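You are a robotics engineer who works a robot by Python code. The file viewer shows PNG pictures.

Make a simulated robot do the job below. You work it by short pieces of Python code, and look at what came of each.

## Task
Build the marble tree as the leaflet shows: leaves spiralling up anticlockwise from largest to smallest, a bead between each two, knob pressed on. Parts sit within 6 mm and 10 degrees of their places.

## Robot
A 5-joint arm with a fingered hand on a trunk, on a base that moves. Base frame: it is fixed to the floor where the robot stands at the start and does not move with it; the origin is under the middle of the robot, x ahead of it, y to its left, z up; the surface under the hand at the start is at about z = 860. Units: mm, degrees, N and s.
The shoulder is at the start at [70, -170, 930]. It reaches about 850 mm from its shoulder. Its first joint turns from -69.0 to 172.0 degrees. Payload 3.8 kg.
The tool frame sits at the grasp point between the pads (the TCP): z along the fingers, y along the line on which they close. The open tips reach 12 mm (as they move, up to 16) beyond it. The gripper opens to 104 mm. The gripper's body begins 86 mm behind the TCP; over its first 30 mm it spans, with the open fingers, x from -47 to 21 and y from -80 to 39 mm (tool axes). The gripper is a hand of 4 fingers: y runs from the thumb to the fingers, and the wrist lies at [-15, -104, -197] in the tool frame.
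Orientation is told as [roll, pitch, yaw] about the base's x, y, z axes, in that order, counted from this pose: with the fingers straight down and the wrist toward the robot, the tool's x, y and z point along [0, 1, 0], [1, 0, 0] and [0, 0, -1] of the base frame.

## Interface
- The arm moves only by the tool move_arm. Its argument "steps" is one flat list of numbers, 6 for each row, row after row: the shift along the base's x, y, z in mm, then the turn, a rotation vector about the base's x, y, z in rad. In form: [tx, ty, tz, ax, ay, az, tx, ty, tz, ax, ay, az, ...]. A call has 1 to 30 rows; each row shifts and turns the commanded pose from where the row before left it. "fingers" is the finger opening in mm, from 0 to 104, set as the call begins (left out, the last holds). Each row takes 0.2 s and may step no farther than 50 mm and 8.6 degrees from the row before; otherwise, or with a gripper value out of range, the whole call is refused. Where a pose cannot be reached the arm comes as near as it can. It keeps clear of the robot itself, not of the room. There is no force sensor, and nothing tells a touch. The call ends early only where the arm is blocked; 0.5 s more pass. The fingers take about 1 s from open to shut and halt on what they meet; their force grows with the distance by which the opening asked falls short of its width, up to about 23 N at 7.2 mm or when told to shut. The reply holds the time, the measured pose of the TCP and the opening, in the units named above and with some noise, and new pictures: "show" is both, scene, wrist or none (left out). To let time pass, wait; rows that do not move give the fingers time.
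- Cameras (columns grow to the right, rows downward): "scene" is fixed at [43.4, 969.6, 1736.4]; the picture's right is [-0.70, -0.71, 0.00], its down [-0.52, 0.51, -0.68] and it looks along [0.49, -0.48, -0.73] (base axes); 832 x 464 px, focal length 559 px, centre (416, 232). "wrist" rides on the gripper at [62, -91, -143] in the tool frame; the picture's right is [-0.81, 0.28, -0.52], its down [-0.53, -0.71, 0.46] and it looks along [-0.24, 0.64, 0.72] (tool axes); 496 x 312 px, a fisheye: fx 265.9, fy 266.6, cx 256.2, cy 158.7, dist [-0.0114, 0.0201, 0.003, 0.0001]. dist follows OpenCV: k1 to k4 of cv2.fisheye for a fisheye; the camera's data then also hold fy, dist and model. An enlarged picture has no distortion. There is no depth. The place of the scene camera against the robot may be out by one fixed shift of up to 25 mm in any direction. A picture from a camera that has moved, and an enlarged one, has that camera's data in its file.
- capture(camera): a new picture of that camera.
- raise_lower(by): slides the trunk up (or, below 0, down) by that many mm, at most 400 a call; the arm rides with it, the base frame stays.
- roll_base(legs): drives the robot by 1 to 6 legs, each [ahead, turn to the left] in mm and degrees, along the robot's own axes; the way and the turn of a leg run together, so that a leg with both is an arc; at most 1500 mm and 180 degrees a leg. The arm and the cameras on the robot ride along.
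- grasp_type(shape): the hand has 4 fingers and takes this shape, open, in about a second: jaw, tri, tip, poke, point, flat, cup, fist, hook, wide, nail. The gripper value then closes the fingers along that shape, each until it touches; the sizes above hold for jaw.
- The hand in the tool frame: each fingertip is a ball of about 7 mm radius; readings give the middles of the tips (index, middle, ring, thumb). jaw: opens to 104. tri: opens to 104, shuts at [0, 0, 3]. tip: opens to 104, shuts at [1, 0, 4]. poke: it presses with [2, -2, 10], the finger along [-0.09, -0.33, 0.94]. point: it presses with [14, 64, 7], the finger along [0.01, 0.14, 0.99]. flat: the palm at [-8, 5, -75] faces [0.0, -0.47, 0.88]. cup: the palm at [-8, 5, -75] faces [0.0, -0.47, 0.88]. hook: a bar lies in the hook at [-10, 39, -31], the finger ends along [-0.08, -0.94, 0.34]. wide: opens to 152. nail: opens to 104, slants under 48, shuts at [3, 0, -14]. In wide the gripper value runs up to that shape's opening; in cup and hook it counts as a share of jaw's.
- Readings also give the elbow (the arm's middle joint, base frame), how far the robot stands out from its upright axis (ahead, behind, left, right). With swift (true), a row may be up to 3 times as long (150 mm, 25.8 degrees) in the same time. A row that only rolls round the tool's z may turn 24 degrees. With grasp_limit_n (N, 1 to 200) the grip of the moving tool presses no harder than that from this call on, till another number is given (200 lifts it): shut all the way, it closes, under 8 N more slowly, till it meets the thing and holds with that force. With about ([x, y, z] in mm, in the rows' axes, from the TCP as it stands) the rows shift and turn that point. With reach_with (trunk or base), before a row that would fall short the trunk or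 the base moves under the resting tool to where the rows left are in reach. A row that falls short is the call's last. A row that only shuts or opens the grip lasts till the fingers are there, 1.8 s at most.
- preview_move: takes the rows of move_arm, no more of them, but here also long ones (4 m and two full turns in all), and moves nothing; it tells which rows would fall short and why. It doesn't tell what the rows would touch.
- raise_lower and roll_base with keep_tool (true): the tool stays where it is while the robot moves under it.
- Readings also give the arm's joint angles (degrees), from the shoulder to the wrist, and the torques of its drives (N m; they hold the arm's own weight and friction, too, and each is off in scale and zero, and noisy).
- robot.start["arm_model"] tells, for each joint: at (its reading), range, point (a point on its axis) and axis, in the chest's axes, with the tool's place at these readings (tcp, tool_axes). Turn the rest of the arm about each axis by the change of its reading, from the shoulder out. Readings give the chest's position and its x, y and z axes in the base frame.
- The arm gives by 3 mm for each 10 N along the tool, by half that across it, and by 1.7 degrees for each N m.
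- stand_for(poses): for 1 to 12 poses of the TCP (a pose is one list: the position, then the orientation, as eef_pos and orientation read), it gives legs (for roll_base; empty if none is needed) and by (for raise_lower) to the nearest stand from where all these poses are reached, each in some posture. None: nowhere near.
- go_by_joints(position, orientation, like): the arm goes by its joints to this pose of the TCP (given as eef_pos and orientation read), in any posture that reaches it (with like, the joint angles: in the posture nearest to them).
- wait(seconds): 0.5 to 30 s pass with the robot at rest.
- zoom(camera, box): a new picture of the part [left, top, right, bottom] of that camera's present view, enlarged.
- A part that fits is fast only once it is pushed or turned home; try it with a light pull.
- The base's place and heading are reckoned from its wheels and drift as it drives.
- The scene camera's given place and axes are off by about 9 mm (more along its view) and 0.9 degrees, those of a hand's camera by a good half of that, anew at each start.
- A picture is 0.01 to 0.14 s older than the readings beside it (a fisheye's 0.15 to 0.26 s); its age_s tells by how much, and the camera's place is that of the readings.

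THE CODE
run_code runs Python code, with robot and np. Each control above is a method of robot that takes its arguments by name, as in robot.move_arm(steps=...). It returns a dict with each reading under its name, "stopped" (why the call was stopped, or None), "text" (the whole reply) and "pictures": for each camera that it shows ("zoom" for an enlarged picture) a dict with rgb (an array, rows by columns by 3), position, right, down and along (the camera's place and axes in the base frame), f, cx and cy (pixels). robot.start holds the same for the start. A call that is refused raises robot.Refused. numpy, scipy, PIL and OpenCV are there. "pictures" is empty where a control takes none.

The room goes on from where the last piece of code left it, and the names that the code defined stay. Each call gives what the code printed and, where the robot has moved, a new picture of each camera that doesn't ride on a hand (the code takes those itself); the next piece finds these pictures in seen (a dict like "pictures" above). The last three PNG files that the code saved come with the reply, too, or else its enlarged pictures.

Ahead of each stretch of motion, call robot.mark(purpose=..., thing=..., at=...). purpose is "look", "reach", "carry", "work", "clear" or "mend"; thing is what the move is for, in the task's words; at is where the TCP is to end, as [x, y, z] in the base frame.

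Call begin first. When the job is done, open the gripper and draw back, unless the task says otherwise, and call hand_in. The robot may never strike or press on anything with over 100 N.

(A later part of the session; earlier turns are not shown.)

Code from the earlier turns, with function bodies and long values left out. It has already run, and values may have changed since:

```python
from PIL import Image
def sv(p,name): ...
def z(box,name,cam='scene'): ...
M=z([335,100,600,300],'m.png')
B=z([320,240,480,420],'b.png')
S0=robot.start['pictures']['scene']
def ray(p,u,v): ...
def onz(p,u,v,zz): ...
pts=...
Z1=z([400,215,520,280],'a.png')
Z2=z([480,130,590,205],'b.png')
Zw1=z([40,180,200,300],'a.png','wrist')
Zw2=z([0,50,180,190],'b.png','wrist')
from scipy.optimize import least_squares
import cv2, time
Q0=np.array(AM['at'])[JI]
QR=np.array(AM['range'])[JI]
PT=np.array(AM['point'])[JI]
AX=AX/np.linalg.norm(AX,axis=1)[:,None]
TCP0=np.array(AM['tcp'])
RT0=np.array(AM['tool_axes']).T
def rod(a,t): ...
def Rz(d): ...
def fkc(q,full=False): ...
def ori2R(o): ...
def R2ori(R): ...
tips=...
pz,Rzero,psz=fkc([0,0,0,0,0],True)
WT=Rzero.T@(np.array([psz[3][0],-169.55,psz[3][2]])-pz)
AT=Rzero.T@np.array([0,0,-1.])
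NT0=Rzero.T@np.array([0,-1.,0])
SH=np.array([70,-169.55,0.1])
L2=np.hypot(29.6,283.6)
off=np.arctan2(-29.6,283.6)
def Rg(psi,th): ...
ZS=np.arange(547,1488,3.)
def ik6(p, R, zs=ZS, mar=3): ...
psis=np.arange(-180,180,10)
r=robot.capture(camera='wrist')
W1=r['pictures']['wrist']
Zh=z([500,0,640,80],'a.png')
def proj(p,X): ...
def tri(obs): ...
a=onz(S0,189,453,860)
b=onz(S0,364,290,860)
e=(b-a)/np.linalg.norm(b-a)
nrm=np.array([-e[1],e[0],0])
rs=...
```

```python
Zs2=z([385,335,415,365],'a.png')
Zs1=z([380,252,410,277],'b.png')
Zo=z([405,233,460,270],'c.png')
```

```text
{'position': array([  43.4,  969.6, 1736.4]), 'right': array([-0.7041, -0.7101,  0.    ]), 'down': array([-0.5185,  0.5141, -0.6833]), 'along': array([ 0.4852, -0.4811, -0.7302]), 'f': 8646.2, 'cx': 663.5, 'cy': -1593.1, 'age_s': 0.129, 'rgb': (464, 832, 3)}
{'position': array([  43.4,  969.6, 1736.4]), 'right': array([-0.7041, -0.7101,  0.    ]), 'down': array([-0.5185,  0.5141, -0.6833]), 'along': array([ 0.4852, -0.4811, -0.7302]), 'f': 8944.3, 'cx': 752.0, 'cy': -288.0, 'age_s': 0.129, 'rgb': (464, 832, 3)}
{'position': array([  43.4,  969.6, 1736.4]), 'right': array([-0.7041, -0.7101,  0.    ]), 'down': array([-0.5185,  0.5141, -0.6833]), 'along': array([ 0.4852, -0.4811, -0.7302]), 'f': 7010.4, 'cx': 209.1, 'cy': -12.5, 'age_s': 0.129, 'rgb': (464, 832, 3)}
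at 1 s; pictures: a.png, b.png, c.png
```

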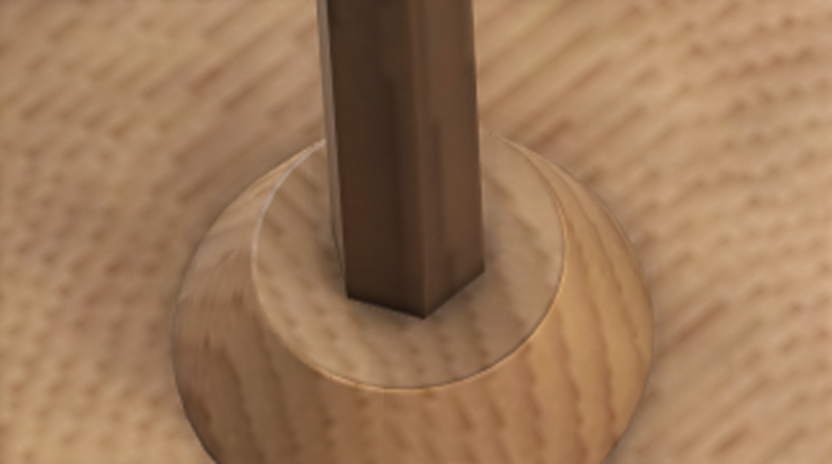

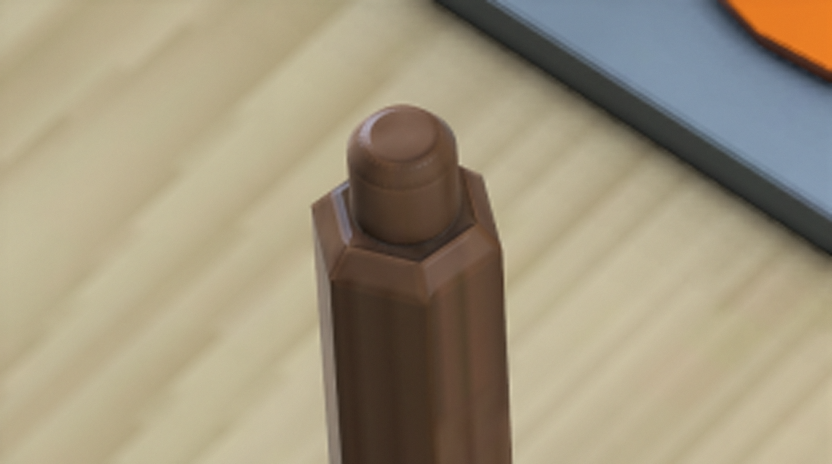

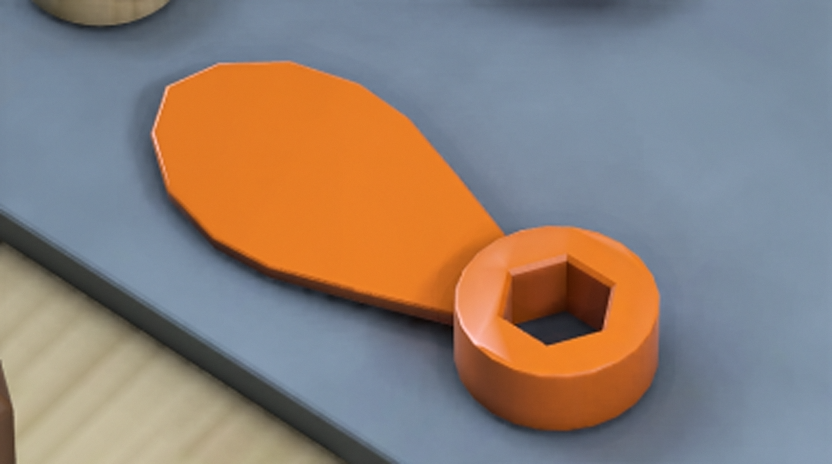

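```python
def polar(P,c): 
    d=P-c; return round(float(np.hypot(d[0],d[1])),2),round(float(np.degrees(np.arctan2(d[1],d[0]))),1)
def circ(P):
    P=np.array(P); rs=least_squares(lambda x:np.hypot(P[:,0]-x[0],P[:,1]-x[1])-x[2],[*P[:,:2].mean(0),10]); return rs.x
c=circ([onz(Zs2,*v,893) for v in [(253,250),(323,143),(500,138),(566,240),(400,388),(320,372),(520,340)]]); print('cone top',c)
print([polar(onz(Zs2,*v,893)[:2],c[:2]) for v in [(347,295),(425,317),(484,270)]])
H=[onz(Zs1,*v,1125) for v in [(312,206),(331,278),(427,298),(501,248),(483,175)]]; c=circ(H); print('hex top',c,[polar(h[:2],c[:2]) for h in H])
H=[onz(Zs1,*v,1128) for v in [(340,190),(346,248),(420,262),(476,222),(463,168)]]; c=circ(H); print('hex top in',c,[polar(h[:2],c[:2]) for h in H])
print('peg top',onz(Zs1,403,135,1139),onz(Zs1,348,160,1136),onz(Zs1,458,160,1136))
c=circ([onz(Zo,*v,878) for v in [(455,300),(490,243),(560,226),(630,248),(660,300),(630,355),(560,376),(490,358)]]); print('hub',c)
print([polar(onz(Zo,*v,878)[:2],c[:2]) for v in [(567,254),(616,281),(605,331),(547,348),(497,318),(507,270)]])
print('tip',polar(onz(Zo,152,133,868)[:2],c[:2]))
for zz in (864,865,866): print(zz,polar(onz(Zo,557,431,zz)[:2],c[:2]))
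c=circ([onz(Z1,*v,874) for v in [(489,192),(538,157),(587,192),(538,228)]]); print('bead',c, circ([onz(Z1,*v,874) for v in [(506,192),(538,168),(570,192),(538,215)]]))
for zz in (864,865,866): print(zz,polar(onz(Z1,538,246,zz)[:2],c[:2]))
```

```text
cone top [424.1068076  632.12673296  17.36148496]
[(8.71, 85.0), (8.58, 148.8), (8.8, -150.7)]
hex top [426.99081622 632.4817702    8.80756643] [(8.73, 31.1), (8.95, 88.6), (8.67, 148.8), (8.87, -152.5), (8.81, -94.1)]
hex top in [426.53704237 632.84917865   6.55243035] [(6.26, 26.0), (6.93, 87.0), (6.37, 147.9), (6.44, -149.4), (6.76, -91.8)]
peg top [ 425.84767727  633.43361404 1139.        ] [ 429.07024396  637.14778258 1136.        ] [ 422.26902917  630.28861112 1136.        ]
hub [525.35544279 412.7696691   16.23987748]
[(10.02, -55.6), (10.43, -111.7), (9.85, -175.9), (10.24, 124.0), (10.51, 66.1), (10.2, 6.2)]
tip (79.6, 10.7)
864 (15.68, 134.9)
865 (16.51, 134.7)
866 (17.33, 134.5)
bead [506.53878231 330.03808536  14.53690262] [506.77753712 329.80135067   9.56127371]
864 (12.68, 134.5)
865 (13.56, 134.0)
866 (14.44, 133.5)
at 1 s; pictures: none, as the robot has not moved
```

```python
import os; print(os.cpu_count())
H0=98.0
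es=np.array([np.cos(np.radians(H0)),np.sin(np.radians(H0)),0]); ed=np.array([es[1],-es[0],0])
J5=np.radians(np.arange(-168,168.1,0.5))
def fam(R,yr,mar=4):
    # all postures with tool axes R (robot frame) and TCP lateral yr. returns q, x_r, tcp z - chest z, elbow-tcp, wrist-tcp
    a=R@AT; nt=R@NT0; w=R@WT; Wy=yr+w[1]-SH[1]
    n=np.outer(np.cos(J5),nt)-np.outer(np.sin(J5),np.cross(a,nt))
    O=[]
    for s2 in (1,-1):
        c2=-n[:,1]; sn=s2*np.sqrt(np.clip(1-c2*c2,1e-9,1))
        u0=-np.stack([n[:,0],0*c2,n[:,2]],1)/sn[:,None]; b=np.stack([-u0[:,2],0*c2,u0[:,0]],1)
        u=u0*c2[:,None]-np.outer(sn,[0,1,0]); E=339.4*u+29.6*b
        cc=-(Wy-E[:,1])/(L2*sn); ok=np.abs(cc)<1
        t=np.arccos(np.clip(cc,-1,1)); f=L2*(np.cos(t)[:,None]*u+np.sin(t)[:,None]*b)
        j3=np.degrees(t-off); j4=(np.degrees(np.arctan2(b@a,u@a))-j3+180)%360-180
        q=np.stack([np.degrees(np.arctan2(u0[:,0],-u0[:,2])),np.degrees(np.arctan2(sn,c2)),j3,j4,np.degrees(J5)],1)
        ok&=np.all((q>QR[:,0]+mar)&(q<QR[:,1]-mar),1)&(j3>12)
        T=SH+E+f-w
        O.append(np.c_[q,T[:,0],T[:,2],-f+w,np.tile(w,(len(q),1))][ok])
    return np.vstack(O)
def show(d,zlo,zhi,th):
    print('d',d,'z',zlo,zhi,'tilt',th,' x_r from -500 to 700 by 25')
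    for ps_ in range(-180,180,10):
        F=fam(Rg(ps_,th),-d); F=F[(zhi-F[:,6]<1480)&(zlo-F[:,6]>560)&(zlo+F[:,9]>960)]
        s=['.']*49
        for x in F[:,5]:
            i=int(round((x+500)/25))
            if 0<=i<49: s[i]='#'
        s=''.join(s)
        if '#' in s: print('%5d'%ps_,s[:20],s[20:])
show(508,900,1160,35); show(600,872,900,35); show(780,872,900,35)
```

```text
2
d 508 z 900 1160 tilt 35  x_r from -500 to 700 by 25
 -120 .................... .................#...........
 -110 .................... ...................#.........
 -100 .................... .....................#.......
  -90 .................... ........................#....
  -80 .................... ............................#
  -60 .................... ........................###..
  -50 .................... ....................###....##
  -40 .................... ....................####..##.
  -30 .................... ...................######....
  -20 .................... ...................#####.....
  -10 .................... ..................#####......
    0 .................... ................######.......
   10 .................... ...............#####.........
   20 .................... ..............#####..........
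   30 .................... .............#####...........
   40 .................... ............#####............
   50 .................... .............###.............
   60 .................... ..............##.............
d 600 z 872 900 tilt 35  x_r from -500 to 700 by 25
 -170 .................... ............#................
 -160 ....###.........##.. ...........###...............
 -150 ......##............ ###.......######.............
 -140 ........#........... ...##.....########...........
 -130 .........##......... ......#...#########..........
 -120 ...........#........ ........#..##########........
 -110 .................... ............###########......
 -100 .................... .............############....
  -90 .................... ...............#############.
  -80 ..............#..... ...............##..#.........
  -70 ...............###.. .............######...##.....
  -60 ...............##### ...........##########....###.
  -50 ...............###.. ...#...################...#..
  -40 ................#... .#######################.....
  -30 .................... #######################......
  -20 ...................# ######################.......
  -10 ...................# ####################.........
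    0 ...................# ##################...........
   10 .................... ....############.............
   20 .................... .......#######...............
   30 .................... .........###.................
d 780 z 872 900 tilt 35  x_r from -500 to 700 by 25
 -180 .................... .......######................
 -170 ...#................ .......#######...............
 -160 ....#............... ......#########..............
 -150 .....####...#....... .....############............
 -140 .......########...#. .##..#############...........
 -130 .........######..... ..##################.........
 -120 ...........#####.... ......###############........
 -110 ............######.. .......##..........####......
 -100 ..............###### #....######...........##.....
  -90 ...............##### .....########.........#......
  -80 .................### #....##########....#.........
  -70 ...................# ##...############............
  -60 .................... .##...############...........
  -50 .................... ....############.............
  140 .................... ....##.......................
  150 .................... ......##.....................
  160 .................... .......###...................
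  170 .................... .......####..................
at 1 s; pictures: none, as the robot has not moved
```

```python
def rodv(a,t):
    K=np.array([[0,-a[2],a[1]],[a[2],0,-a[0]],[-a[1],a[0],0]])
    return np.eye(3)[None]+np.sin(t)[:,None,None]*K+(1-np.cos(t))[:,None,None]*(K@K)
def fkv(q):
    q=np.atleast_2d(q); N=len(q); R=np.tile(np.eye(3),(N,1,1)); t=np.zeros((N,3)); ps=[];ax=[]
    for i in range(5):
        ps.append(R@PT[i]+t); ax.append(R@AX[i])
        Ri=rodv(AX[i],np.radians(q[:,i]-Q0[i]))
        t=t+np.einsum('nij,nj->ni',R,PT[i]-Ri@PT[i]); R=R@Ri
    p=R@TCP0+t; ps=np.stack(ps,1); ax=np.stack(ax,1)
    J=np.concatenate([np.cross(ax,p[:,None]-ps)*np.pi/180,ax],2).transpose(0,2,1)
    return p,R@RT0,ps,J
def handsph(g):
    h=g/2+7
    return np.array([[0,-h,3,7],[0,-h-4,-16,11],[0,-max(h,32)-2,-38,12],[3,-34,-60,17],[3,-28,-82,18],
      [1,h,3,7],[2,h+8,-13,10],[4,max(h,34)+8,-34,11],[6,38,-58,11],[8,30,-80,14],
      [-10,15,-28,9],[-28,12,-36,9],[-11,35,-48,10],[-29,32,-55,10],[-8.5,-3,-42,7],[-25,-7,-50,7],
      [-12,10,-108,36],[-12,-30,-122,38],[-14,-68,-155,44],[-15,-104,-197,50],[62,-97,-150,28]],float)
def spheres(q,g=46):
    p,R,ps,J=fkv(q); Hs=handsph(g)
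    C=p[:,None]+np.einsum('nij,kj->nki',R,Hs[:,:3]); S=ps[:,1];E=ps[:,2];W=ps[:,3]
    A=np.stack([S+(E-S)*t for t in (.3,.55,.8,1)]+[E+(W-E)*t for t in (.2,.4,.6,.8)],1)
    return np.concatenate([C,A],1),np.r_[Hs[:,3],[58,55,55,60,50,48,46,46]],p,R,J
LA=np.array([541,979,860.]); LB=np.array([589,574,860.]); LE=(LB-LA)/np.linalg.norm(LB-LA); LW=np.linalg.norm(LB-LA)
LU=np.array([-LE[1]*148,LE[0]*148,254]); LH=np.linalg.norm(LU); LU/=LH; LN=np.cross(LE,LU); LN*=np.sign(LN[2])
STEM=np.array([427,632.]); ZTOP=1141.; ZMAT=864.
def d_room(C):
    d=C@ed; s=C@es
    dt=np.hypot(np.hypot(np.maximum(335-d,0),np.maximum(-180-s,0)),np.maximum(C[...,2]-864,0))
    dw=np.minimum(893-d,np.hypot(np.maximum(845-d,0),np.maximum(C[...,2]-990,0)))
    X=C-LA; a=X@LE; b=X@LU; n=X@LN
    dl=np.sqrt((a-np.clip(a,0,LW))**2+(b-np.clip(b,0,LH))**2+(n-np.clip(n,-150,0))**2)
    return dt,np.minimum(dw,dl)
def d_cyl(C,c,r,top): return np.hypot(np.maximum(np.hypot(C[...,0]-c[0],C[...,1]-c[1])-r,0),np.maximum(C[...,2]-top,0))
ORDER=['black','purple','blue','teal','green','yellow','orange','red','pink','white']
PART={}
for k in ORDER:
    h=onz(M,*pts[k],878); t=onz(M,*tips[k],867); d=t-h
    PART[k]=dict(p=h[:2]+[3,-1],beta=np.degrees(np.arctan2(d[1],d[0])),L=np.hypot(*d[:2]),r=16,top=878)
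for i in range(1,10): PART['b%d'%i]=dict(p=onz(M,*pts['b%d'%i],874)[:2]+[3,-1],r=14.5,top=874)
PART['knob']=dict(p=onz(M,485,143,864)[:2]+[3,-1],r=16,top=902)
def d_parts(C,names):
    D=np.full(C.shape[:-1],1e3)
    for k in names:
        P=PART[k]; D=np.minimum(D,d_cyl(C,P['p'],P['r'],P['top']))
        if 'beta' in P:
            e=np.array([np.cos(np.radians(P['beta'])),np.sin(np.radians(P['beta']))])
            for f,r in((.33,12),(.5,18),(.65,21),(.82,17)): D=np.minimum(D,d_cyl(C,P['p']+e*P['L']*f,r,868))
    return D
def cond(q,J):
    Ji=np.linalg.inv(J[:,[0,1,3,4,5],:]+1e-9*np.eye(5)); dq=Ji[:,:,[0,1,4]]*np.array([10,10,3.]); dz=np.einsum('nj,njk->nk',J[:,2],dq)
    return np.abs(dq).max(2),np.abs(dz).max(1)
SG=np.arange(-500,421,10.)
def cands(xy,psi,th,zlo,zhi):
    # exact postures for each stand on the grid; psi in the robot frame
    s=xy@es[:2]; d=xy@ed[:2]; F=fam(Rg(psi,th),-d)
    if len(F)<2: return None
    sr=s-F[:,5]; ok=(np.abs(np.diff(F[:,:5],axis=0)).max(1)<6)
    lo=np.minimum(sr[:-1],sr[1:]); hi=np.maximum(sr[:-1],sr[1:])
    i,j=np.nonzero(ok[:,None]&(SG[None]>=lo[:,None])&(SG[None]<hi[:,None]))
    if not len(i): return None
    w=((SG[j]-sr[i])/(sr[i+1]-sr[i]))[:,None]; G=F[i]*(1-w)+F[i+1]*w
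    m=(zhi-G[:,6]<1470)&(zlo-G[:,6]>600)
    if not m.any(): return None
    G=G[m]; j=j[m]; q=G[:,:5]; C,r,p,R,J=spheres(q)
    dq,dz=cond(q,J); m=(dq.max(1)<9)&(dz<25)&np.all((q-dq>QR[:,0]+3)&(q+dq<QR[:,1]-3),1)
    if not m.any(): return None
    Cw=(C-p[:,None])@Rz(H0).T+np.r_[xy,zlo]
    return dict(j=j[m],q=q[m],zc=(zlo-G[:,6])[m],C=Cw[m],r=r,cost=(dq.max(1)/9+dz/25)[m])
t0=time.time()
THS=[30,35,40,45]; PS=np.arange(-180,180,4.)
def picktab(k,others,psis,th):
    T={}
    for a,psi in enumerate(psis):
        c=cands(PART[k]['p'],psi,th,874,874+60)
        if c is None: continue
        dt,dw=d_room(c['C']); r=c['r']
        ok=((dw-r).min(1)>20)&((dt-r)[:,16:].min(1)>35)&((d_parts(c['C'][:,:16],others)-r[:16]).min(1)>2.5)&((d_cyl(c['C'],STEM,10,ZTOP)-r).min(1)>25)&((d_cyl(c['C'],STEM,120,1000)-r).min(1)>15)
        for i in np.nonzero(ok)[0]:
            key=(a,c['j'][i])
            if key not in T or T[key][0]>c['cost'][i]: T[key]=(c['cost'][i],c['q'][i],c['zc'][i])
    return T
def placetab(zs,psis,th):
    T={}
    for a,psi in enumerate(psis):
        c=cands(STEM,psi,th,zs,1165)
        if c is None: continue
        dt,dw=d_room(c['C']); r=c['r']; ds=d_cyl(c['C'],STEM,9,ZTOP)-r
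        ok=((dw-r).min(1)>20)&((dt-r)[:,16:].min(1)>45)&(ds[:,:19].min(1)>3)&(ds[:,19:].min(1)>25)
        for i in np.nonzero(ok)[0]:
            key=(a,c['j'][i])
            if key not in T or T[key][0]>c['cost'][i]: T[key]=(c['cost'][i],c['q'][i],c['zc'][i])
    return T
def pr(T,psis):
    for a,psi in enumerate(psis):
        s=''.join('#' if (a,j) in T else '.' for j in range(len(SG)))
        if '#' in s and a%2==0: print('%5d'%psi,s[:50],s[50:])
print('place'); pr(placetab(903,PS,35),PS)
for k in ('black','pink','b1'): print(k); pr(picktab(k,[n for n in PART if n!=k],PS,35),PS)
print(time.time()-t0)
```

```text
place
  -60 ............................................##.... ...........................................
  -44 .................................................. .####......................................
  -36 ................................................## ######.....................................
  -28 .................................................# ########...................................
  -20 .................................................. ..#######..................................
  -12 .................................................. .....#######...............................
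   -4 .................................................. ........######.............................
    4 .................................................. ..........######...........................
   12 .................................................. .............######........................
   20 .................................................. ...............#######.....................
   28 .................................................. ..................######...................
   36 .................................................. ...................#######.................
   44 .................................................. .....................######................
   52 .................................................. ......................#....................
black
 -164 ...................#.............................. ...........................................
 -156 .................#####............................ ...........................................
 -148 ..............##########....................##.... ...........................................
 -140 ..........###############......................... ...........................................
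 -132 ......##################.......................... ...........................................
 -124 ...####################........................... ...........................................
 -116 .####################............................. ...........................................
 -108 ###################............................... ...........................................
 -100 ################.................................. ...........................................
  -92 #############..................................... ...........................................
  -84 ......#####....................................... ...........................................
  -76 ........##........................................ ...........................................
   28 ......................######...................... ...........................................
pink
 -180 .................................................. .........####..............................
 -172 .................................................. ......#######..............................
b1
 -156 .................................######........... ...........................................
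 -148 ...............................###................ ...........................................
 -140 ...........###.................................... ...........................................
 -132 ......########.................................... ...........................................
 -124 #############..................................... ...........................................
 -116 ############...................................... ...........................................
 -108 #########......................................... ...........................................
 -100 #######........................................... ...........................................
  -60 ####.............................................. ...........................................
  -52 #######........................................... ...........................................
  -44 ##########........................................ ....#......................................
  -36 ##############.................................... ...........................................
  -28 ####################.........................##... ...........................................
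  -20 ################################################## #..........................................
  -12 ################################################.. ...........................................
   -4 ####################################.............. ...........................................
    4 #############################..................... ...........................................
   12 #######################........................... ...........................................
   20 ###################............................... ...........................................
   28 ..##############.................................. ...........................................
   36 ....##########.................................... ...........................................
   44 ......#####....................................... ...........................................
   52 .......##......................................... ...........................................
0.9850115776062012
at 1 s; pictures: none, as the robot has not moved
```

```python
Za=z([380,50,480,120],'a.png')
Zb=z([170,30,290,190],'b.png','wrist')
```

```text
{'position': array([  43.4,  969.6, 1736.4]), 'right': array([-0.7041, -0.7101,  0.    ]), 'down': array([-0.5185,  0.5141, -0.6833]), 'along': array([ 0.4852, -0.4811, -0.7302]), 'f': 3705.5, 'cx': 323.2, 'cy': 1206.4, 'age_s': 0.129, 'rgb': (464, 832, 3)}
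{'position': array([ 506.1,   87.8, 1298.9]), 'right': array([ 0.2752, -0.8094,  0.5188]), 'down': array([-0.7128, -0.534 , -0.4548]), 'along': array([ 0.6451, -0.2446, -0.7239]), 'f': 741.2, 'cx': 332.3, 'cy': 405.1, 'age_s': 0.215, 'rgb': (496, 496, 3)}
at 1 s; pictures: a.png, b.png
```

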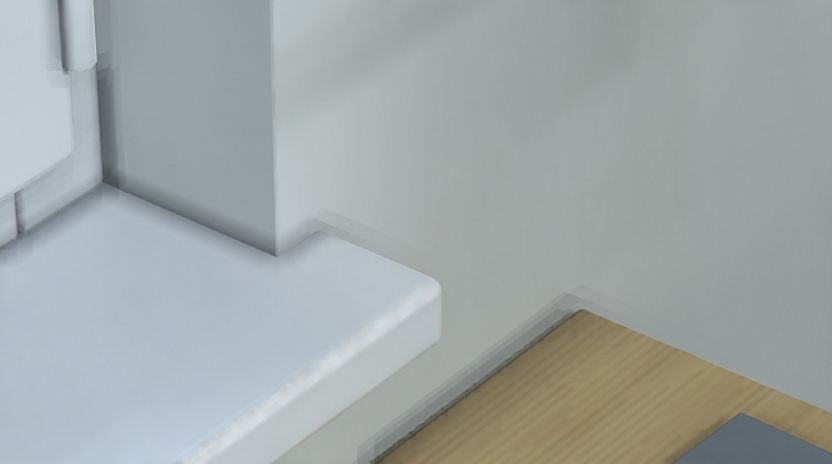

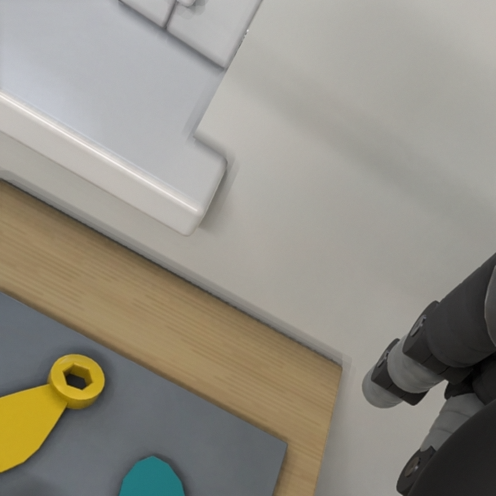

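```python
for n,a,b in [('sill top front',(438,284),(203,211)),('sill bottom front',(440,340),(190,236)),('sill at wall',(318,231),(227,161)),('reveal',(276,257),(194,133)),('reveal back',(102,182),(226,68)),('table',(581,310),(342,365)),('mat',(741,412),(288,444))]:
    X,e=tri([(Za,*a),(Zb,*b)]); print(n,X.round(0),e,'s,d',round(X@es),round(X@ed))
print([(k,round(P['p']@es[:2]),round(P['p']@ed[:2])) for k,P in PART.items()])
for v in [(646,176),(560,292),(446,463)]:
    X=onz(S0,*v,860); print(X.round(0),round(X@es),round(X@ed))
```

```text
sill top front [860. 105. 975.] [7.6, 7.6] s,d -16 866
sill bottom front [860. 103. 950.] [8.1, 8.1] s,d -17 866
sill at wall [916. 111. 975.] [6.9, 6.9] s,d -17 922
reveal [912. 138. 979.] [8.2, 8.2] s,d 9 922
reveal back [993. 149. 980.] [7.9, 7.9] s,d 10 1004
table [927. -53. 861.] [9.6, 9.6] s,d -182 911
mat [825. -37. 865.] [7.9, 7.9] s,d -151 812
[('black', -8, 588), ('purple', 258, 725), ('blue', 105, 685), ('teal', -90, 654), ('green', 196, 744), ('yellow', 5, 775), ('orange', 334, 581), ('red', 172, 538), ('pink', 319, 808), ('white', 146, 790), ('b1', -97, 522), ('b2', 40, 534), ('b3', 88, 541), ('b4', 50, 583), ('b5', 59, 643), ('b6', 92, 755), ('b7', 240, 802), ('b8', 310, 692), ('b9', 254, 551), ('knob', -2, 659)]
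[ 371. -123.  860.] -173 350
[314. 306. 860.] 259 354
[245. 704. 860.] 663 341
at 1 s; pictures: none, as the robot has not moved
```

```python
def d_room(C):
    d=C@ed; s=C@es; zz=C[...,2]
    dt=np.hypot(np.hypot(np.maximum(340-d,0),np.maximum(-185-s,0)),np.maximum(zz-864,0))
    dw=np.minimum(915-d,np.sqrt(np.maximum(860-d,0)**2+(zz-np.clip(zz,945,982))**2+np.maximum(-25-s,0)**2))
    X=C-LA; a=X@LE; b=X@LU; n=X@LN
    dl=np.sqrt((a-np.clip(a,0,LW))**2+(b-np.clip(b,0,LH))**2+(n-np.clip(n,-150,0))**2)
    return dt,np.minimum(dw,dl)
def wrap(a): return (a+180)%360-180
BEADS=['b%d'%i for i in range(1,10)]
def seat(i): return 893+ (i//2)*23.3+(14 if i%2 else 0)   # underside of part i
PLT={}
def plt_(i,th):
    if (i,th) not in PLT: PLT[i,th]=placetab(seat(i)+10,PS,th)
    return PLT[i,th]
NS=len(SG)
def pairs_leaf(k,i,phi,others):
    best=np.full((NS,NS),9e9); info={}
    D=wrap(phi-PART[k]['beta'])
    for th in THS:
        T2=plt_(i,th); T1=picktab(k,others,PS-D,th)
        for a,psi in enumerate(PS):
            al=abs(wrap(phi-(psi+H0))); al=min(al,180-al)
            if al<55: continue
            A=[(j,v) for (aa,j),v in T1.items() if aa==a]; Bq=[(j,v) for (aa,j),v in T2.items() if aa==a]
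            for j1,v1 in A:
                for j2,v2 in Bq:
                    c=0.3*v1[0]+0.5*v2[0]+np.abs(v1[1]-v2[1]).max()/200+abs(v1[2]-(v2[2]+1165-seat(i)))/1500+(90-al)/150
                    if c<best[j1,j2]: best[j1,j2]=c; info[j1,j2]=(th,psi-D,psi,v1,v2,al)
    return best,info
t0=time.time()
LP={}
for m in range(6):
    row=[]
    for n,k in enumerate(ORDER):
        phi=28.5+60*(m+n); others=ORDER[n+1:]+['knob']+BEADS
        LP[m,k]=pairs_leaf(k,2*n,phi,others); b=LP[m,k][0]
        if b.min()>1e9: row.append(k+':none')
        else:
            I,J_=np.nonzero(b<1e9); row.append('%s:%d'%(k,10*np.abs(I-J_).min()))
    print(28.5+60*m,row,round(time.time()-t0))
```

```text
28.5 ['black:40', 'purple:160', 'blue:0', 'teal:0', 'green:0', 'yellow:120', 'orange:0', 'red:0', 'pink:none', 'white:0'] 26
88.5 ['black:410', 'purple:none', 'blue:0', 'teal:570', 'green:0', 'yellow:320', 'orange:0', 'red:0', 'pink:none', 'white:40'] 47
148.5 ['black:none', 'purple:none', 'blue:170', 'teal:10', 'green:0', 'yellow:none', 'orange:0', 'red:0', 'pink:30', 'white:none'] 69
208.5 ['black:none', 'purple:0', 'blue:120', 'teal:170', 'green:220', 'yellow:none', 'orange:0', 'red:60', 'pink:0', 'white:none'] 94
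268.5 ['black:460', 'purple:0', 'blue:150', 'teal:110', 'green:none', 'yellow:none', 'orange:0', 'red:0', 'pink:30', 'white:130'] 112
328.5 ['black:70', 'purple:10', 'blue:none', 'teal:60', 'green:none', 'yellow:0', 'orange:0', 'red:0', 'pink:none', 'white:0'] 126
at 1 s; pictures: none, as the robot has not moved
```

```python
HS=[38,53,68,83,98,113,128]; THS=[30,36,42]; PW=np.arange(0,360,6.)
SG=np.arange(-420,341,20.); NS=len(SG)
def ikx(xy,R,sr,h,zlo,zhi):
    pass
def fam2(R):
    # postures with tool axes R (robot frame): per j5, the circle that the TCP can lie on
    a=R@AT; nt=R@NT0; w=R@WT; J=J5[::2]
    n=np.outer(np.cos(J),nt)-np.outer(np.sin(J),np.cross(a,nt)); O=[]
    for s2 in (1,-1):
        c2=-n[:,1]; sn=s2*np.sqrt(np.clip(1-c2*c2,1e-9,1))
        u0=-np.stack([n[:,0],0*c2,n[:,2]],1)/sn[:,None]; b=np.stack([-u0[:,2],0*c2,u0[:,0]],1)
        u=u0*c2[:,None]-np.outer(sn,[0,1,0]); j1=np.degrees(np.arctan2(u0[:,0],-u0[:,2])); j2=np.degrees(np.arctan2(sn,c2))
        ok=(j1>QR[0,0]+4)&(j1<QR[0,1]-4)&(j2>QR[1,0]+4)&(j2<QR[1,1]-4)
        O.append((np.degrees(J),n,u,b,j1,j2,ok))
    return a,w,[np.concatenate([o[i] for o in O]) for i in range(7)]
def ikxy(R,XY):
    # exact postures for TCP places XY (robot frame), any trunk height. returns index, q, tcp z - chest z
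    a,w,(j5,n,u,b,j1,j2,ok)=fam2(R); E=339.4*u+29.6*b
    f=(XY[:,None,:]+w[:2]-SH[:2])-E[None,:,:2]
    res=n[None,:,2]**2*((f**2).sum(2)-L2**2)+(f*n[None,:,:2]).sum(2)**2
    good=ok[:-1]&ok[1:]&(np.abs(np.diff(j5))<2)&(np.abs(np.diff(j1))<12)
    i,k=np.nonzero((res[:,:-1]*res[:,1:]<0)&good[None])
    if not len(i): return i,np.zeros((0,5)),np.zeros(0)
    t=(res[i,k]/(res[i,k]-res[i,k+1])); I=lambda X:(X[k].T*(1-t)+X[k+1].T*t).T
    nn,uu,bb,EE=I(n),I(u),I(b),I(E); ff=XY[i]+w[:2]-SH[:2]-EE[:,:2]
    fz=-(ff*nn[:,:2]).sum(1)/nn[:,2]; F=np.c_[ff,fz]
    j3=np.degrees(np.arctan2((F*bb).sum(1),(F*uu).sum(1))-off); j4=wrap(np.degrees(np.arctan2(bb@a,uu@a))-j3)
    q=np.c_[I(j1),I(j2),j3,j4,I(j5)]; m=np.all((q>QR[:,0]+4)&(q<QR[:,1]-4),1)&(j3>12)&(np.abs(np.linalg.norm(F,axis=1)-L2)<8)
    return i[m],q[m],(SH[2]+EE[:,2]+fz-w[2])[m]
def table(xy,psis,th):
    out=[]
    for a,pw in enumerate(psis):
        rows=[]
        for hi,h in enumerate(HS):
            XY=(xy[None]-SG[:,None]*es[None,:2])@Rz(h)[:2,:2]
            j,q,dzc=ikxy(Rg(pw-h,th),XY)
            m=(dzc>-620)&(dzc<400)
            if not m.any(): continue
            j,q,dzc=j[m],q[m],dzc[m]; C,r,p,R,J=spheres(q); dq,dz=cond(q,J)
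            m=(dq.max(1)<9)&(dz<25)&np.all((q-dq>QR[:,0]+3)&(q+dq<QR[:,1]-3),1)
            if m.any(): rows.append((hi*NS+j[m],q[m],dzc[m],(dq.max(1)/9+dz/25)[m],((C-p[:,None])@Rz(h).T)[m].astype(np.float32)))
        out.append([np.concatenate([x[i] for x in rows]) for i in range(5)] if rows else None)
    return out
RS=spheres(Q0)[1]
t0=time.time()
KP={}; CL={}
for k,P in PART.items():
    offs=(P['beta']-28.5)%6 if 'beta' in P else 0; P['off']=offs; zz=874 if k!='knob' else 888
    for th in THS:
        T=table(P['p'],PW+offs,th)
        for a,t in enumerate(T):
            if t is None: continue
            st,q,dzc,cost,C=t; C=C+np.r_[P['p'],zz]; dt,dw=d_room(C)
            ok=(zz+60-dzc<1470)&(zz-dzc>620)&((dw-RS).min(1)>18)&((dt-RS)[:,16:].min(1)>35)&((d_cyl(C,STEM,10,ZTOP)-RS).min(1)>25)&((d_cyl(C,STEM,120,1050)-RS).min(1)>15)
            if ok.any():
                KP[k,th,a]=(st[ok],q[ok],zz-dzc[ok],cost[ok])
                CL[k,th,a]={n:(d_parts(C[0,:16],[n])-RS[:16]).min() for n in PART if n!=k}
print(time.time()-t0)
KS={}
for th in THS:
    T=table(STEM,PW,th)
    for i in range(20):
        zs=seat(i)+10 if i<19 else 1150
        for a,t in enumerate(T):
            if t is None: continue
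            st,q,dzc,cost,C=t; C=C+np.r_[STEM,zs]; dt,dw=d_room(C); ds=d_cyl(C,STEM,9,ZTOP if i<19 else 1120)-RS
            ok=(1175-dzc<1475)&(zs-dzc>620)&((dw-RS).min(1)>20)&((dt-RS)[:,16:].min(1)>45)&(ds[:,:19].min(1)>2)&(ds[:,19:].min(1)>25)&((d_cyl(C,STEM,120,zs-15)-RS)[:,16:].min(1)>20)
            if ok.any(): KS[i,th,a]=(st[ok],q[ok],1165-dzc[ok],cost[ok])
print(time.time()-t0,len(KP),len(KS))
```

```text
111.01430869102478
119.2736554145813 2072 1692
at 1 s; pictures: none, as the robot has not moved
```

```python
SS=np.tile(SG,len(HS)); HH=np.repeat(HS,NS).astype(float)
ds_=np.abs(SS[:,None]-SS[None]); 
turn=np.where(ds_>0,np.abs(HH[:,None]-H0)+np.abs(HH[None]-H0),np.abs(HH[:,None]-HH[None]))
legs_=np.where(ds_>0,1+(HH[:,None]!=H0)*1+(HH[None]!=H0)*1,(turn>0)*1)
TC=(legs_>0)*0.6+legs_*0.5+ds_/500+turn/90
def step(V,i,k,others,phi=None):
    # V: cost per stand before; returns the cost per stand after, with back pointers
    Vp=(V[:,None]+TC); prev=Vp.argmin(0); Vp=Vp.min(0)
    out=np.full(len(SS),9e9); bp={}
    for th in THS:
        for a in range(60):
            if (i,th,a) not in KS: continue
            if phi is not None:
                al=abs(wrap(phi-PW[a])); al=min(al,180-al)
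                if al<55: continue
                a1s=[int(round(((PW[a]-(phi-PART[k]['beta'])-PART[k]['off'])%360)/6))%60]
            else: al=90; a1s=range(60)
            A=[(a1,)+KP[k,th,a1] for a1 in a1s if (k,th,a1) in KP and min([CL[k,th,a1][n] for n in others]+[99])>2.5]
            if not A: continue
            a1=np.concatenate([[x[0]]*len(x[1]) for x in A]); s1,q1,z1,c1=[np.concatenate([x[n] for x in A]) for n in (1,2,3,4)]
            s2,q2,z2,c2=KS[i,th,a]
            if len(s1)>250:
                sel=np.argsort(Vp[s1]+0.4*c1+TC[np.ix_(s1,s2)].min(1))[:250]; a1,s1,q1,z1,c1=a1[sel],s1[sel],q1[sel],z1[sel],c1[sel]
            Cc=(Vp[s1]+0.4*c1)[:,None]+TC[np.ix_(s1,s2)]+0.6*c2[None]+np.abs(q1[:,None]-q2[None]).max(2)/100+np.abs(z1[:,None]-z2[None])/600+(90-al)/100+(0.15 if th==30 else 0)
            b=Cc.argmin(0); cm=Cc.min(0)
            for n in np.nonzero(cm<out[s2])[0]:
                if cm[n]<out[s2[n]]:
                    out[s2[n]]=cm[n]; m=b[n]
                    bp[s2[n]]=dict(i=i,k=k,th=th,pw1=PW[a1[m]]+PART[k]['off'],pw2=PW[a],st1=s1[m],st2=s2[n],q1=q1[m],q2=q2[n],z1=z1[m],z2=z2[n],prev=prev[s1[m]],c1=c1[m],c2=c2[n],al=al,phi=phi)
    return out,bp
V0=np.abs(SS)/500+np.abs(HH-H0)/90+(SS!=0)*0.5
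t0=time.time()
for m in range(6):
    row=[]
    for n,k in enumerate(ORDER):
        o,_=step(np.zeros(len(SS)),2*n,k,ORDER[n+1:]+['knob']+BEADS,28.5+60*(m+n)); row.append('%s %.1f'%(k,min(o.min(),99)))
    print(28.5+60*m,row)
print(time.time()-t0)
```

```text
28.5 ['black 2.9', 'purple 4.4', 'blue 3.4', 'teal 3.3', 'green 1.8', 'yellow 1.9', 'orange 1.4', 'red 2.0', 'pink 99.0', 'white 2.0']
88.5 ['black 3.7', 'purple 6.3', 'blue 2.5', 'teal 4.5', 'green 1.6', 'yellow 3.6', 'orange 1.8', 'red 3.4', 'pink 99.0', 'white 2.3']
148.5 ['black 5.8', 'purple 2.7', 'blue 2.9', 'teal 4.5', 'green 2.5', 'yellow 6.4', 'orange 3.0', 'red 4.0', 'pink 2.1', 'white 99.0']
208.5 ['black 5.3', 'purple 1.6', 'blue 3.1', 'teal 3.9', 'green 4.2', 'yellow 99.0', 'orange 3.8', 'red 3.4', 'pink 2.3', 'white 99.0']
268.5 ['black 3.9', 'purple 1.7', 'blue 3.8', 'teal 3.3', 'green 99.0', 'yellow 99.0', 'orange 3.0', 'red 2.0', 'pink 2.4', 'white 2.3']
328.5 ['black 2.9', 'purple 2.5', 'blue 4.8', 'teal 2.9', 'green 99.0', 'yellow 2.4', 'orange 1.8', 'red 1.7', 'pink 99.0', 'white 1.7']
0.3711869716644287
at 1 s; pictures: none, as the robot has not moved
```

```python
def addpick(k,th):
    P=PART[k]; zz=874 if k!='knob' else 888
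    T=table(P['p'],PW+P['off'],th)
    for a,t in enumerate(T):
        if t is None: continue
        st,q,dzc,cost,C=t; C=C+np.r_[P['p'],zz]; dt,dw=d_room(C)
        ok=(zz+60-dzc<1470)&(zz-dzc>620)&((dw-RS).min(1)>18)&((dt-RS)[:,16:].min(1)>35)&((d_cyl(C,STEM,10,ZTOP)-RS).min(1)>25)&((d_cyl(C,STEM,120,1050)-RS).min(1)>15)
        if ok.any():
            KP[k,th,a]=(st[ok],q[ok],zz-dzc[ok],cost[ok])
            CL[k,th,a]={n:(d_parts(C[0,:16],[n])-RS[:16]).min() for n in PART if n!=k}
def addplace(th):
    T=table(STEM,PW,th); have=set()
    for i in range(20):
        zs=seat(i)+10 if i<19 else 1150
        for a,t in enumerate(T):
            if t is None: continue
            st,q,dzc,cost,C=t; C=C+np.r_[STEM,zs]; dt,dw=d_room(C); ds=d_cyl(C,STEM,9,ZTOP if i<19 else 1120)-RS
            ok=(1175-dzc<1475)&(zs-dzc>620)&((dw-RS).min(1)>20)&((dt-RS)[:,16:].min(1)>45)&(ds[:,:19].min(1)>2)&(ds[:,19:].min(1)>25)&((d_cyl(C,STEM,120,zs-15)-RS)[:,16:].min(1)>20)
            if ok.any(): KS[i,th,a]=(st[ok],q[ok],1165-dzc[ok],cost[ok]); have.add(i)
    print(th,sorted(have))
t0=time.time()
for th in (24,16,8,0):
    addplace(th)
    for k in (['green','yellow','orange','red'] if th==24 else [])+['pink','white','knob']: addpick(k,th)
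THS=[0,8,16,24,30,36,42]
for m in range(6):
    row=[]
    for n,k in enumerate(ORDER):
        o,bp=step(np.zeros(len(SS)),2*n,k,ORDER[n+1:]+['knob']+BEADS,28.5+60*(m+n)); row.append('%s %.1f(%s)'%(k,min(o.min(),99),bp[o.argmin()]['th'] if bp else ''))
    print(28.5+60*m,row)
print(time.time()-t0)
```

```text
24 [0, 1, 2, 3, 4, 5, 6, 7, 8, 9, 10, 11, 12, 13, 14, 15, 16, 17, 18, 19]
16 [14, 15, 16, 17, 18, 19]
8 [18, 19]
0 [19]
28.5 ['black 2.9(42)', 'purple 4.4(30)', 'blue 3.4(30)', 'teal 3.3(36)', 'green 1.8(36)', 'yellow 1.9(42)', 'orange 1.4(24)', 'red 1.8(24)', 'pink 99.0()', 'white 1.6(16)']
88.5 ['black 3.7(42)', 'purple 6.3(30)', 'blue 2.5(30)', 'teal 4.5(30)', 'green 1.6(36)', 'yellow 3.6(42)', 'orange 1.8(24)', 'red 1.6(24)', 'pink 99.0()', 'white 2.3(16)']
148.5 ['black 5.8(36)', 'purple 2.7(30)', 'blue 2.9(36)', 'teal 4.5(30)', 'green 2.3(24)', 'yellow 6.4(30)', 'orange 3.0(36)', 'red 3.7(24)', 'pink 2.1(36)', 'white 99.0()']
208.5 ['black 5.3(42)', 'purple 1.6(36)', 'blue 3.1(36)', 'teal 3.9(30)', 'green 4.0(24)', 'yellow 99.0()', 'orange 3.8(42)', 'red 3.0(24)', 'pink 2.3(36)', 'white 99.0()']
268.5 ['black 3.9(42)', 'purple 1.7(36)', 'blue 3.8(36)', 'teal 3.3(42)', 'green 99.0()', 'yellow 99.0()', 'orange 3.0(42)', 'red 2.0(36)', 'pink 2.4(36)', 'white 2.3(36)']
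328.5 ['black 2.9(36)', 'purple 2.5(30)', 'blue 4.8(30)', 'teal 2.9(36)', 'green 99.0()', 'yellow 2.4(42)', 'orange 1.6(24)', 'red 1.6(24)', 'pink 99.0()', 'white 1.5(16)']
39.24125027656555
at 1 s; pictures: none, as the robot has not moved
```

```python
print(' '*14+''.join('%-5d'%x for x in range(0,360,30)))
for k,i in (('pink',16),('white',18)):
  for th in (8,16,24,30,36,42):
    oth=['white','knob'] if k=='pink' else ['knob']
    print('%5s %2d pick '%(k,th),''.join(('#' if min(CL[k,th,a][n] for n in oth+BEADS)>2.5 else 'o') if (k,th,a) in KP else '.' for a in range(60)))
    print('%5s %2d place'%('',th),''.join('#' if (i,th,a) in KS else '.' for a in range(60)))
print(PART['pink'],PART['white'])
```

```text
0    30   60   90   120  150  180  210  240  270  300  330  
 pink  8 pick  ................................................######......
       8 place ............................................................
 pink 16 pick  ...............................................#########....
      16 place ############################.#............................##
 pink 24 pick  ..............................................############..
      24 place ###########################..............................###
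 pink 30 pick  ..............................................#############.
      30 place ###########################..............................###
 pink 36 pick  .............................................###############
      36 place ##########################...............................###
 pink 42 pick  .............................................###############
      42 place #########################...............................####
white  8 pick  ###.........................................################
       8 place ##############################.#............................
white 16 pick  ###.......................................##################
      16 place ############################.#............................##
white 24 pick  ##.......................................###################
      24 place ###########################..............................###
white 30 pick  ##......................................####################
      30 place ###########################..............................###
white 36 pick  ##......................................####################
      36 place ##########################...............................###
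white 42 pick  ##......................................###########ooooo####
      42 place #########################...............................####
{'p': array([756.05134635, 428.66551785]), 'beta': np.float64(172.97943993211484), 'L': np.float64(69.643347656517), 'r': 16, 'top': 878, 'off': np.float64(0.47943993211484326)} {'p': array([762.39273669, 255.08405862]), 'beta': np.float64(91.42975184613447), 'L': np.float64(60.66163796396858), 'r': 16, 'top': 878, 'off': np.float64(2.929751846134465)}
at 1 s; pictures: none, as the robot has not moved
```

```python
def explore(xy,pw,th,zlo,zhi,drs=(0,20,35),hs=range(8,150,5),srs=np.arange(-300,700,10.),n=3):
    res=[]
    for dr in drs:
        for h in hs:
            XY=(xy[None]-srs[:,None]*es[None,:2]-dr*ed[:2])@Rz(h)[:2,:2]
            j,q,dzc=ikxy(Rg(pw-h,th),XY)
            if not len(j): continue
            C,r,p,R,J=spheres(q); dq,dz=cond(q,J); C=(C-p[:,None])@Rz(h).T+np.r_[xy,zlo]; dt,dw=d_room(C)
            for m in range(len(j)):
                if zhi-dzc[m]<1480 and (dt[m]-RS)[16:].min()>30 and (dw[m]-RS).min()>10:
                    res.append((round(dq[m].max()/9+dz[m]/25,2),dr,h,srs[j[m]],q[m].round(0).tolist(),round(zlo-dzc[m]),round((dw[m]-RS).min()),round((dt[m]-RS)[16:].min())))
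    for dr in drs:
        for x in sorted([r for r in res if r[1]==dr])[:n]: print('  ',x)
for pw in (40,46,54):
    for th in (16,24):
        print('pink pick',pw,th); explore(PART['pink']['p'],pw,th,874,910,n=2)
for pw in (270,280):
    for th in (24,36):
        print('pink place',pw,th); explore(STEM,pw,th,1090,1165,drs=(0,),n=3)
```

```text
pink pick 40 16
pink pick 40 24
pink pick 46 16
pink pick 46 24
pink pick 54 16
pink pick 54 24
pink place 270 24
pink place 270 36
pink place 280 24
   (np.float64(2.41), 0, 133, np.float64(-10.0), [49.0, 64.0, 12.0, -106.0, 156.0], 1402, 237, 284)
pink place 280 36
   (np.float64(2.69), 0, 138, np.float64(-30.0), [40.0, 66.0, 16.0, -106.0, 164.0], 1381, 237, 270)
   (np.float64(2.71), 0, 133, np.float64(-20.0), [38.0, 61.0, 24.0, -109.0, 166.0], 1400, 237, 270)
   (np.float64(4.07), 0, 143, np.float64(-40.0), [41.0, 74.0, 12.0, -106.0, 160.0], 1330, 237, 270)
at 1 s; pictures: none, as the robot has not moved
```

```python
import inspect
ALMIN=47
def step(V,i,k,others,phi=None):
    Vp=(V[:,None]+TC); prev=Vp.argmin(0); Vp=Vp.min(0)
    out=np.full(len(SS),9e9); bp={}
    for th in THS:
        if k!='knob' and th==24 and i<12: continue
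        for a in range(60):
            if (i,th,a) not in KS: continue
            if phi is not None:
                al=abs(wrap(phi-PW[a])); al=min(al,180-al)
                if al<ALMIN: continue
                a1s=[int(round(((PW[a]-(phi-PART[k]['beta'])-PART[k]['off'])%360)/6))%60]
            else: al=90; a1s=range(60)
            A=[(a1,)+KP[k,th,a1] for a1 in a1s if (k,th,a1) in KP and min([CL[k,th,a1][n] for n in others]+[99])>2.5]
            if not A: continue
            a1=np.concatenate([[x[0]]*len(x[1]) for x in A]); s1,q1,z1,c1=[np.concatenate([x[n] for x in A]) for n in (1,2,3,4)]
            s2,q2,z2,c2=KS[i,th,a]
            if len(s1)>150:
                sel=np.argsort(Vp[s1]+0.4*c1+TC[np.ix_(s1,s2)].min(1))[:150]; a1,s1,q1,z1,c1=a1[sel],s1[sel],q1[sel],z1[sel],c1[sel]
            Cc=(Vp[s1]+0.4*c1)[:,None]+TC[np.ix_(s1,s2)]+0.6*c2[None]+np.abs(q1[:,None]-q2[None]).max(2)/100+np.abs(z1[:,None]-z2[None])/600+(90-al)/100+(0.6 if al<55 else 0)+(0.15 if th==30 else 0)+(th/15 if k=='knob' else 0)
            b=Cc.argmin(0); cm=Cc.min(0)
            for n in np.nonzero(cm<out[s2])[0]:
                if cm[n]<out[s2[n]]:
                    out[s2[n]]=cm[n]; m=b[n]
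                    bp[s2[n]]=dict(i=i,k=k,th=th,pw1=PW[a1[m]]+PART[k]['off'],pw2=PW[a],st1=s1[m],st2=s2[n],q1=q1[m],q2=q2[n],z1=z1[m],z2=z2[n],prev=prev[s1[m]],c1=c1[m],c2=c2[n],al=al,phi=phi)
    return out,bp
def run(m,bo,skip=(),V=None,start=0):
    V=V0.copy() if V is None else V; seq=[]
    for n,k in enumerate(ORDER): seq+= [k]+([bo[n]] if n<9 else ['knob'])
    BP=[]
    for i,k in enumerate(seq):
        if k in skip or i<start: continue
        V,bp=step(V,i,k,seq[i+1:],28.5+60*(m+i//2) if i%2==0 else None); BP.append(bp)
        if not bp: return 9e9,k
    s=V.argmin(); plan=[]
    for bp in BP[::-1]: plan.append(bp[s]); s=bp[s]['prev']
    return V.min(),plan[::-1]
def prplan(plan):
    for P in plan: print('%-6s th%2d al%2d | pick s%4d h%3d psi%4d z%5d %-28s c%.1f | place s%4d h%3d psi%4d z%5d %-28s c%.1f'%(P['k'],P['th'],P['al'],SS[P['st1']],HH[P['st1']],P['pw1'],P['z1'],P['q1'].round().astype(int).tolist(),P['c1'],SS[P['st2']],HH[P['st2']],P['pw2'],P['z2'],P['q2'].round().astype(int).tolist(),P['c2']))
bo=['b1','b2','b3','b4','b5','b6','b9','b8','b7']
t0=time.time()
for m in range(6):
    c,plan=run(m,bo); print(m,c,plan if c>1e9 else '')
    if c<1e9: prplan(plan)
c,plan=run(0,bo,skip=('pink',)); print(c); prplan(plan); print(time.time()-t0)
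```

```text
0 9000000000.0 pink
1 67.87158346656615 
black  th42 al64 | pick s   0 h 68 psi 207 z 1392 [35, 29, 21, -109, -154]     c1.3 | place s 120 h 83 psi  24 z 1426 [-50, 130, 114, -42, -162]   c1.3
b1     th30 al90 | pick s 120 h 83 psi  60 z 1361 [-51, 47, 15, 85, 83]        c0.8 | place s 120 h 83 psi  60 z 1392 [-39, 123, 100, 0, 160]      c1.0
purple th30 al55 | pick s 120 h 83 psi  66 z 1189 [-46, 88, 41, 62, 119]       c1.2 | place s-200 h113 psi  24 z 1229 [77, 47, 41, -76, 57]        c1.5
b2     th36 al90 | pick s 160 h 83 psi  60 z 1389 [-51, 50, 33, 72, 90]        c0.6 | place s 160 h 83 psi  72 z 1397 [-35, 111, 94, 17, 144]      c1.2
blue   th30 al55 | pick s 160 h 83 psi  63 z 1257 [-48, 70, 22, 78, 104]       c1.2 | place s 160 h 83 psi  84 z 1375 [-36, 117, 89, 28, 138]      c1.4
b3     th36 al90 | pick s 160 h 83 psi  60 z 1400 [-50, 52, 42, 63, 92]        c0.6 | place s 160 h 83 psi  66 z 1415 [-36, 109, 98, 9, 147]       c1.1
teal   th36 al55 | pick s 160 h 53 psi 262 z 1371 [-10, 46, 78, -88, 163]      c0.6 | place s 260 h 98 psi 144 z 1451 [-61, 108, 54, 89, 87]       c0.8
b4     th30 al90 | pick s 260 h 68 psi  36 z 1397 [-45, 55, 37, 54, 98]        c0.7 | place s 260 h 68 psi  48 z 1400 [-38, 125, 118, -16, 160]    c0.9
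green  th36 al85 | pick s 260 h 68 psi 282 z 1359 [-5, 48, 70, -80, 155]       c0.7 | place s 260 h 68 psi  54 z 1374 [-32, 119, 114, -3, 155]     c1.1
b5     th30 al90 | pick s 260 h 68 psi  54 z 1267 [-50, 72, 30, 75, 101]       c1.0 | place s 260 h 68 psi  54 z 1391 [-36, 124, 115, -8, 155]     c1.0
yellow th42 al82 | pick s 260 h 68 psi 266 z 1393 [2, 50, 29, -54, 164]        c0.7 | place s 260 h 98 psi 126 z 1454 [-54, 99, 56, 84, 102]       c0.8
b6     th36 al90 | pick s 280 h 68 psi 306 z 1407 [-26, 54, 57, -36, 157]      c0.8 | place s 280 h 68 psi  36 z 1417 [-38, 116, 124, -29, 163]    c0.8
orange th36 al52 | pick s 280 h 68 psi 312 z 1240 [-26, 56, 128, -102, 154]    c0.9 | place s 280 h 68 psi  36 z 1417 [-38, 116, 124, -29, 163]    c0.8
b9     th36 al90 | pick s 280 h 68 psi  42 z 1394 [-46, 59, 72, 28, 101]       c0.6 | place s 280 h 68 psi  42 z 1416 [-37, 114, 121, -21, 157]    c0.9
red    th24 al88 | pick s 280 h 68 psi 302 z 1391 [-45, 50, 109, -81, 165]     c0.7 | place s 280 h 68 psi  60 z 1425 [-40, 123, 115, -8, 145]     c0.9
b8     th36 al90 | pick s 280 h 68 psi  18 z 1330 [-37, 69, 74, 6, 127]        c0.8 | place s 280 h 68 psi  36 z 1417 [-38, 116, 124, -29, 163]    c0.8
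pink   th42 al52 | pick s 280 h 68 psi 300 z 1242 [4, 53, 79, -78, 141]        c1.1 | place s-120 h128 psi 336 z 1186 [45, 74, 71, -109, 113]      c1.3
b7     th36 al90 | pick s 260 h 83 psi 354 z 1376 [-25, 58, 29, 16, 137]       c1.0 | place s 260 h 83 psi 102 z 1439 [-43, 106, 80, 51, 117]      c1.0
white  th16 al85 | pick s 260 h 83 psi 356 z 1347 [-55, 68, 44, 7, 148]        c1.0 | place s 260 h 83 psi 174 z 1423 [-60, 134, 65, 81, 59]       c1.3
knob   th 0 al90 | pick s 260 h 68 psi  48 z 1402 [-48, 63, 40, 36, 78]        c0.8 | place s 260 h 68 psi  84 z 1421 [-42, 140, 113, -8, 128]     c0.8
2 9000000000.0 white
3 9000000000.0 yellow
4 9000000000.0 green
5 9000000000.0 green
54.19519721670703
black  th30 al55 | pick s-220 h 98 psi 327 z 1405 [-35, 49, 94, -75, 165]      c0.6 | place s  40 h 98 psi  84 z 1388 [-40, 111, 72, 33, 142]      c1.3
b1     th30 al90 | pick s  40 h 98 psi  84 z 1333 [-60, 45, 18, 92, 73]        c0.8 | place s  40 h 98 psi  78 z 1414 [-41, 109, 76, 24, 144]      c1.1
purple th30 al61 | pick s  40 h 98 psi 252 z 1277 [40, 53, 14, -97, 165]       c1.3 | place s 220 h 98 psi 150 z 1426 [-59, 113, 53, 89, 84]       c1.0
b2     th42 al90 | pick s -60 h 98 psi 300 z 1354 [-48, 47, 112, -100, -162]   c0.8 | place s -60 h 98 psi  36 z 1390 [-51, 127, 84, -15, -162]    c1.2
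blue   th30 al67 | pick s -60 h 98 psi  75 z 1256 [-47, 73, 26, 72, 109]       c1.2 | place s 300 h 68 psi  36 z 1450 [-43, 118, 125, -33, 161]    c0.7
b3     th36 al90 | pick s 300 h 68 psi  36 z 1406 [-44, 51, 35, 61, 97]        c0.6 | place s 300 h 68 psi  66 z 1417 [-36, 110, 108, 11, 138]     c1.1
teal   th30 al55 | pick s 300 h 38 psi 262 z 1352 [3, 46, 67, -78, 140]        c0.8 | place s 300 h 68 psi  84 z 1376 [-34, 119, 101, 28, 131]     c1.4
b4     th36 al90 | pick s 300 h 68 psi  24 z 1390 [-37, 51, 18, 66, 105]       c0.7 | place s 300 h 68 psi  66 z 1417 [-36, 110, 108, 11, 138]     c1.1
green  th36 al58 | pick s 300 h 68 psi 318 z 1365 [-35, 62, 75, -41, 159]      c1.1 | place s 300 h 68 psi  30 z 1436 [-40, 112, 127, -37, 163]    c0.8
b5     th36 al90 | pick s 300 h 53 psi 282 z 1366 [-25, 52, 89, -76, 162]      c0.5 | place s 300 h 68 psi  30 z 1436 [-40, 112, 127, -37, 163]    c0.8
yellow th42 al88 | pick s 300 h 68 psi 260 z 1378 [9, 52, 15, -49, 162]        c0.8 | place s 300 h 68 psi  60 z 1417 [-34, 104, 109, 8, 141]      c1.1
b6     th42 al90 | pick s 300 h 68 psi 342 z 1392 [-15, 53, 15, 30, 129]       c0.9 | place s 200 h 98 psi 114 z 1427 [-46, 99, 58, 75, 115]       c1.0
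orange th36 al88 | pick s 200 h 98 psi  96 z 1295 [-56, 71, 43, 76, 94]        c0.7 | place s 200 h 98 psi 120 z 1442 [-49, 102, 59, 73, 108]      c0.9
b9     th36 al90 | pick s 200 h 98 psi  72 z 1401 [-48, 50, 36, 66, 92]        c0.6 | place s 200 h 98 psi 120 z 1442 [-49, 102, 59, 73, 108]      c0.9
red    th24 al55 | pick s 200 h 98 psi  86 z 1404 [-58, 50, 39, 66, 73]        c0.6 | place s 200 h 98 psi 144 z 1451 [-57, 111, 58, 77, 85]       c0.9
b8     th36 al90 | pick s 200 h 98 psi  36 z 1393 [-28, 52, 13, 54, 116]       c0.8 | place s 200 h 98 psi 120 z 1442 [-49, 102, 59, 73, 108]      c0.9
b7     th42 al90 | pick s 200 h 83 psi 312 z 1372 [-21, 56, 59, -46, 163]      c0.5 | place s 200 h 83 psi  66 z 1459 [-37, 96, 96, 13, 138]       c1.0
white  th16 al88 | pick s 200 h 83 psi   2 z 1341 [-55, 72, 51, 4, 147]        c1.0 | place s 200 h 83 psi 120 z 1390 [-42, 122, 82, 48, 105]      c1.4
knob   th 0 al90 | pick s 200 h 83 psi  66 z 1396 [-47, 55, 19, 59, 68]        c0.9 | place s 200 h 83 psi 132 z 1447 [-45, 122, 89, 33, 84]       c1.0
4.228393077850342
at 1 s; pictures: none, as the robot has not moved
```

```python
def fullcam(cam):
    return robot.capture(camera=cam)['pictures'][cam]
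def zoomat(cam,full,X,size=None):
    u,v=proj(full,X)[0]; Hh,Ww=full['rgb'].shape[:2]
    if cam=='scene': w,h=(size or 138.6),(size or 138.6)*464/832
    else: w=h=size or 80
    if not(0<u<Ww and 0<v<Hh): return None
    l=min(max(u-w/2,0),Ww-w); t=min(max(v-h/2,0),Hh-h)
    return robot.zoom(camera=cam,box=[float(l),float(t),float(l+w),float(t+h)])['pictures']['zoom']
def mont(ims,name,cols=3,h=None):
    ims=[np.asarray(i) for i in ims]
    if h: ims=[cv2.resize(i,(int(i.shape[1]*h/i.shape[0]),h),interpolation=cv2.INTER_AREA if h<i.shape[0] else cv2.INTER_CUBIC) for i in ims]
    Hh=max(i.shape[0] for i in ims); Ww=max(i.shape[1] for i in ims); rows=(len(ims)+cols-1)//cols
    O=np.zeros((rows*Hh,min(cols,len(ims))*Ww,3),np.uint8)
    for n,i in enumerate(ims): O[(n//cols)*Hh:(n//cols)*Hh+i.shape[0],(n%cols)*Ww:(n%cols)*Ww+i.shape[1]]=i
    Image.fromarray(O).save(name)
SC=fullcam('scene'); WF=fullcam('wrist')
PS0={}; PW0={}
for k,P in PART.items():
    X=np.r_[P['p'],P['top']-3]; PS0[k]=zoomat('scene',SC,X); PW0[k]=zoomat('wrist',WF,X+[6,0,0],60)
PS0['stemtop']=zoomat('scene',SC,np.r_[STEM,1120]); PS0['stemfoot']=zoomat('scene',SC,np.r_[STEM,895])
print({k:(None if v is None else round(v['f'])) for k,v in PW0.items()})
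mont([PW0[k]['rgb'] for k in ['black','b4','knob','blue','teal','red']],'a.png')
mont([PS0[k]['rgb'] for k in ['black','b9','purple','white']],'b.png',2)
```

```text
{'black': 1497, 'purple': 942, 'blue': 1448, 'teal': 1850, 'green': 1186, 'yellow': 1850, 'orange': None, 'red': 825, 'pink': 856, 'white': 1423, 'b1': 1526, 'b2': 1146, 'b3': 1017, 'b4': 1290, 'b5': 1462, 'b6': 1605, 'b7': 1098, 'b8': 890, 'b9': None, 'knob': 1731}
at 1 s; pictures: a.png, b.png
```

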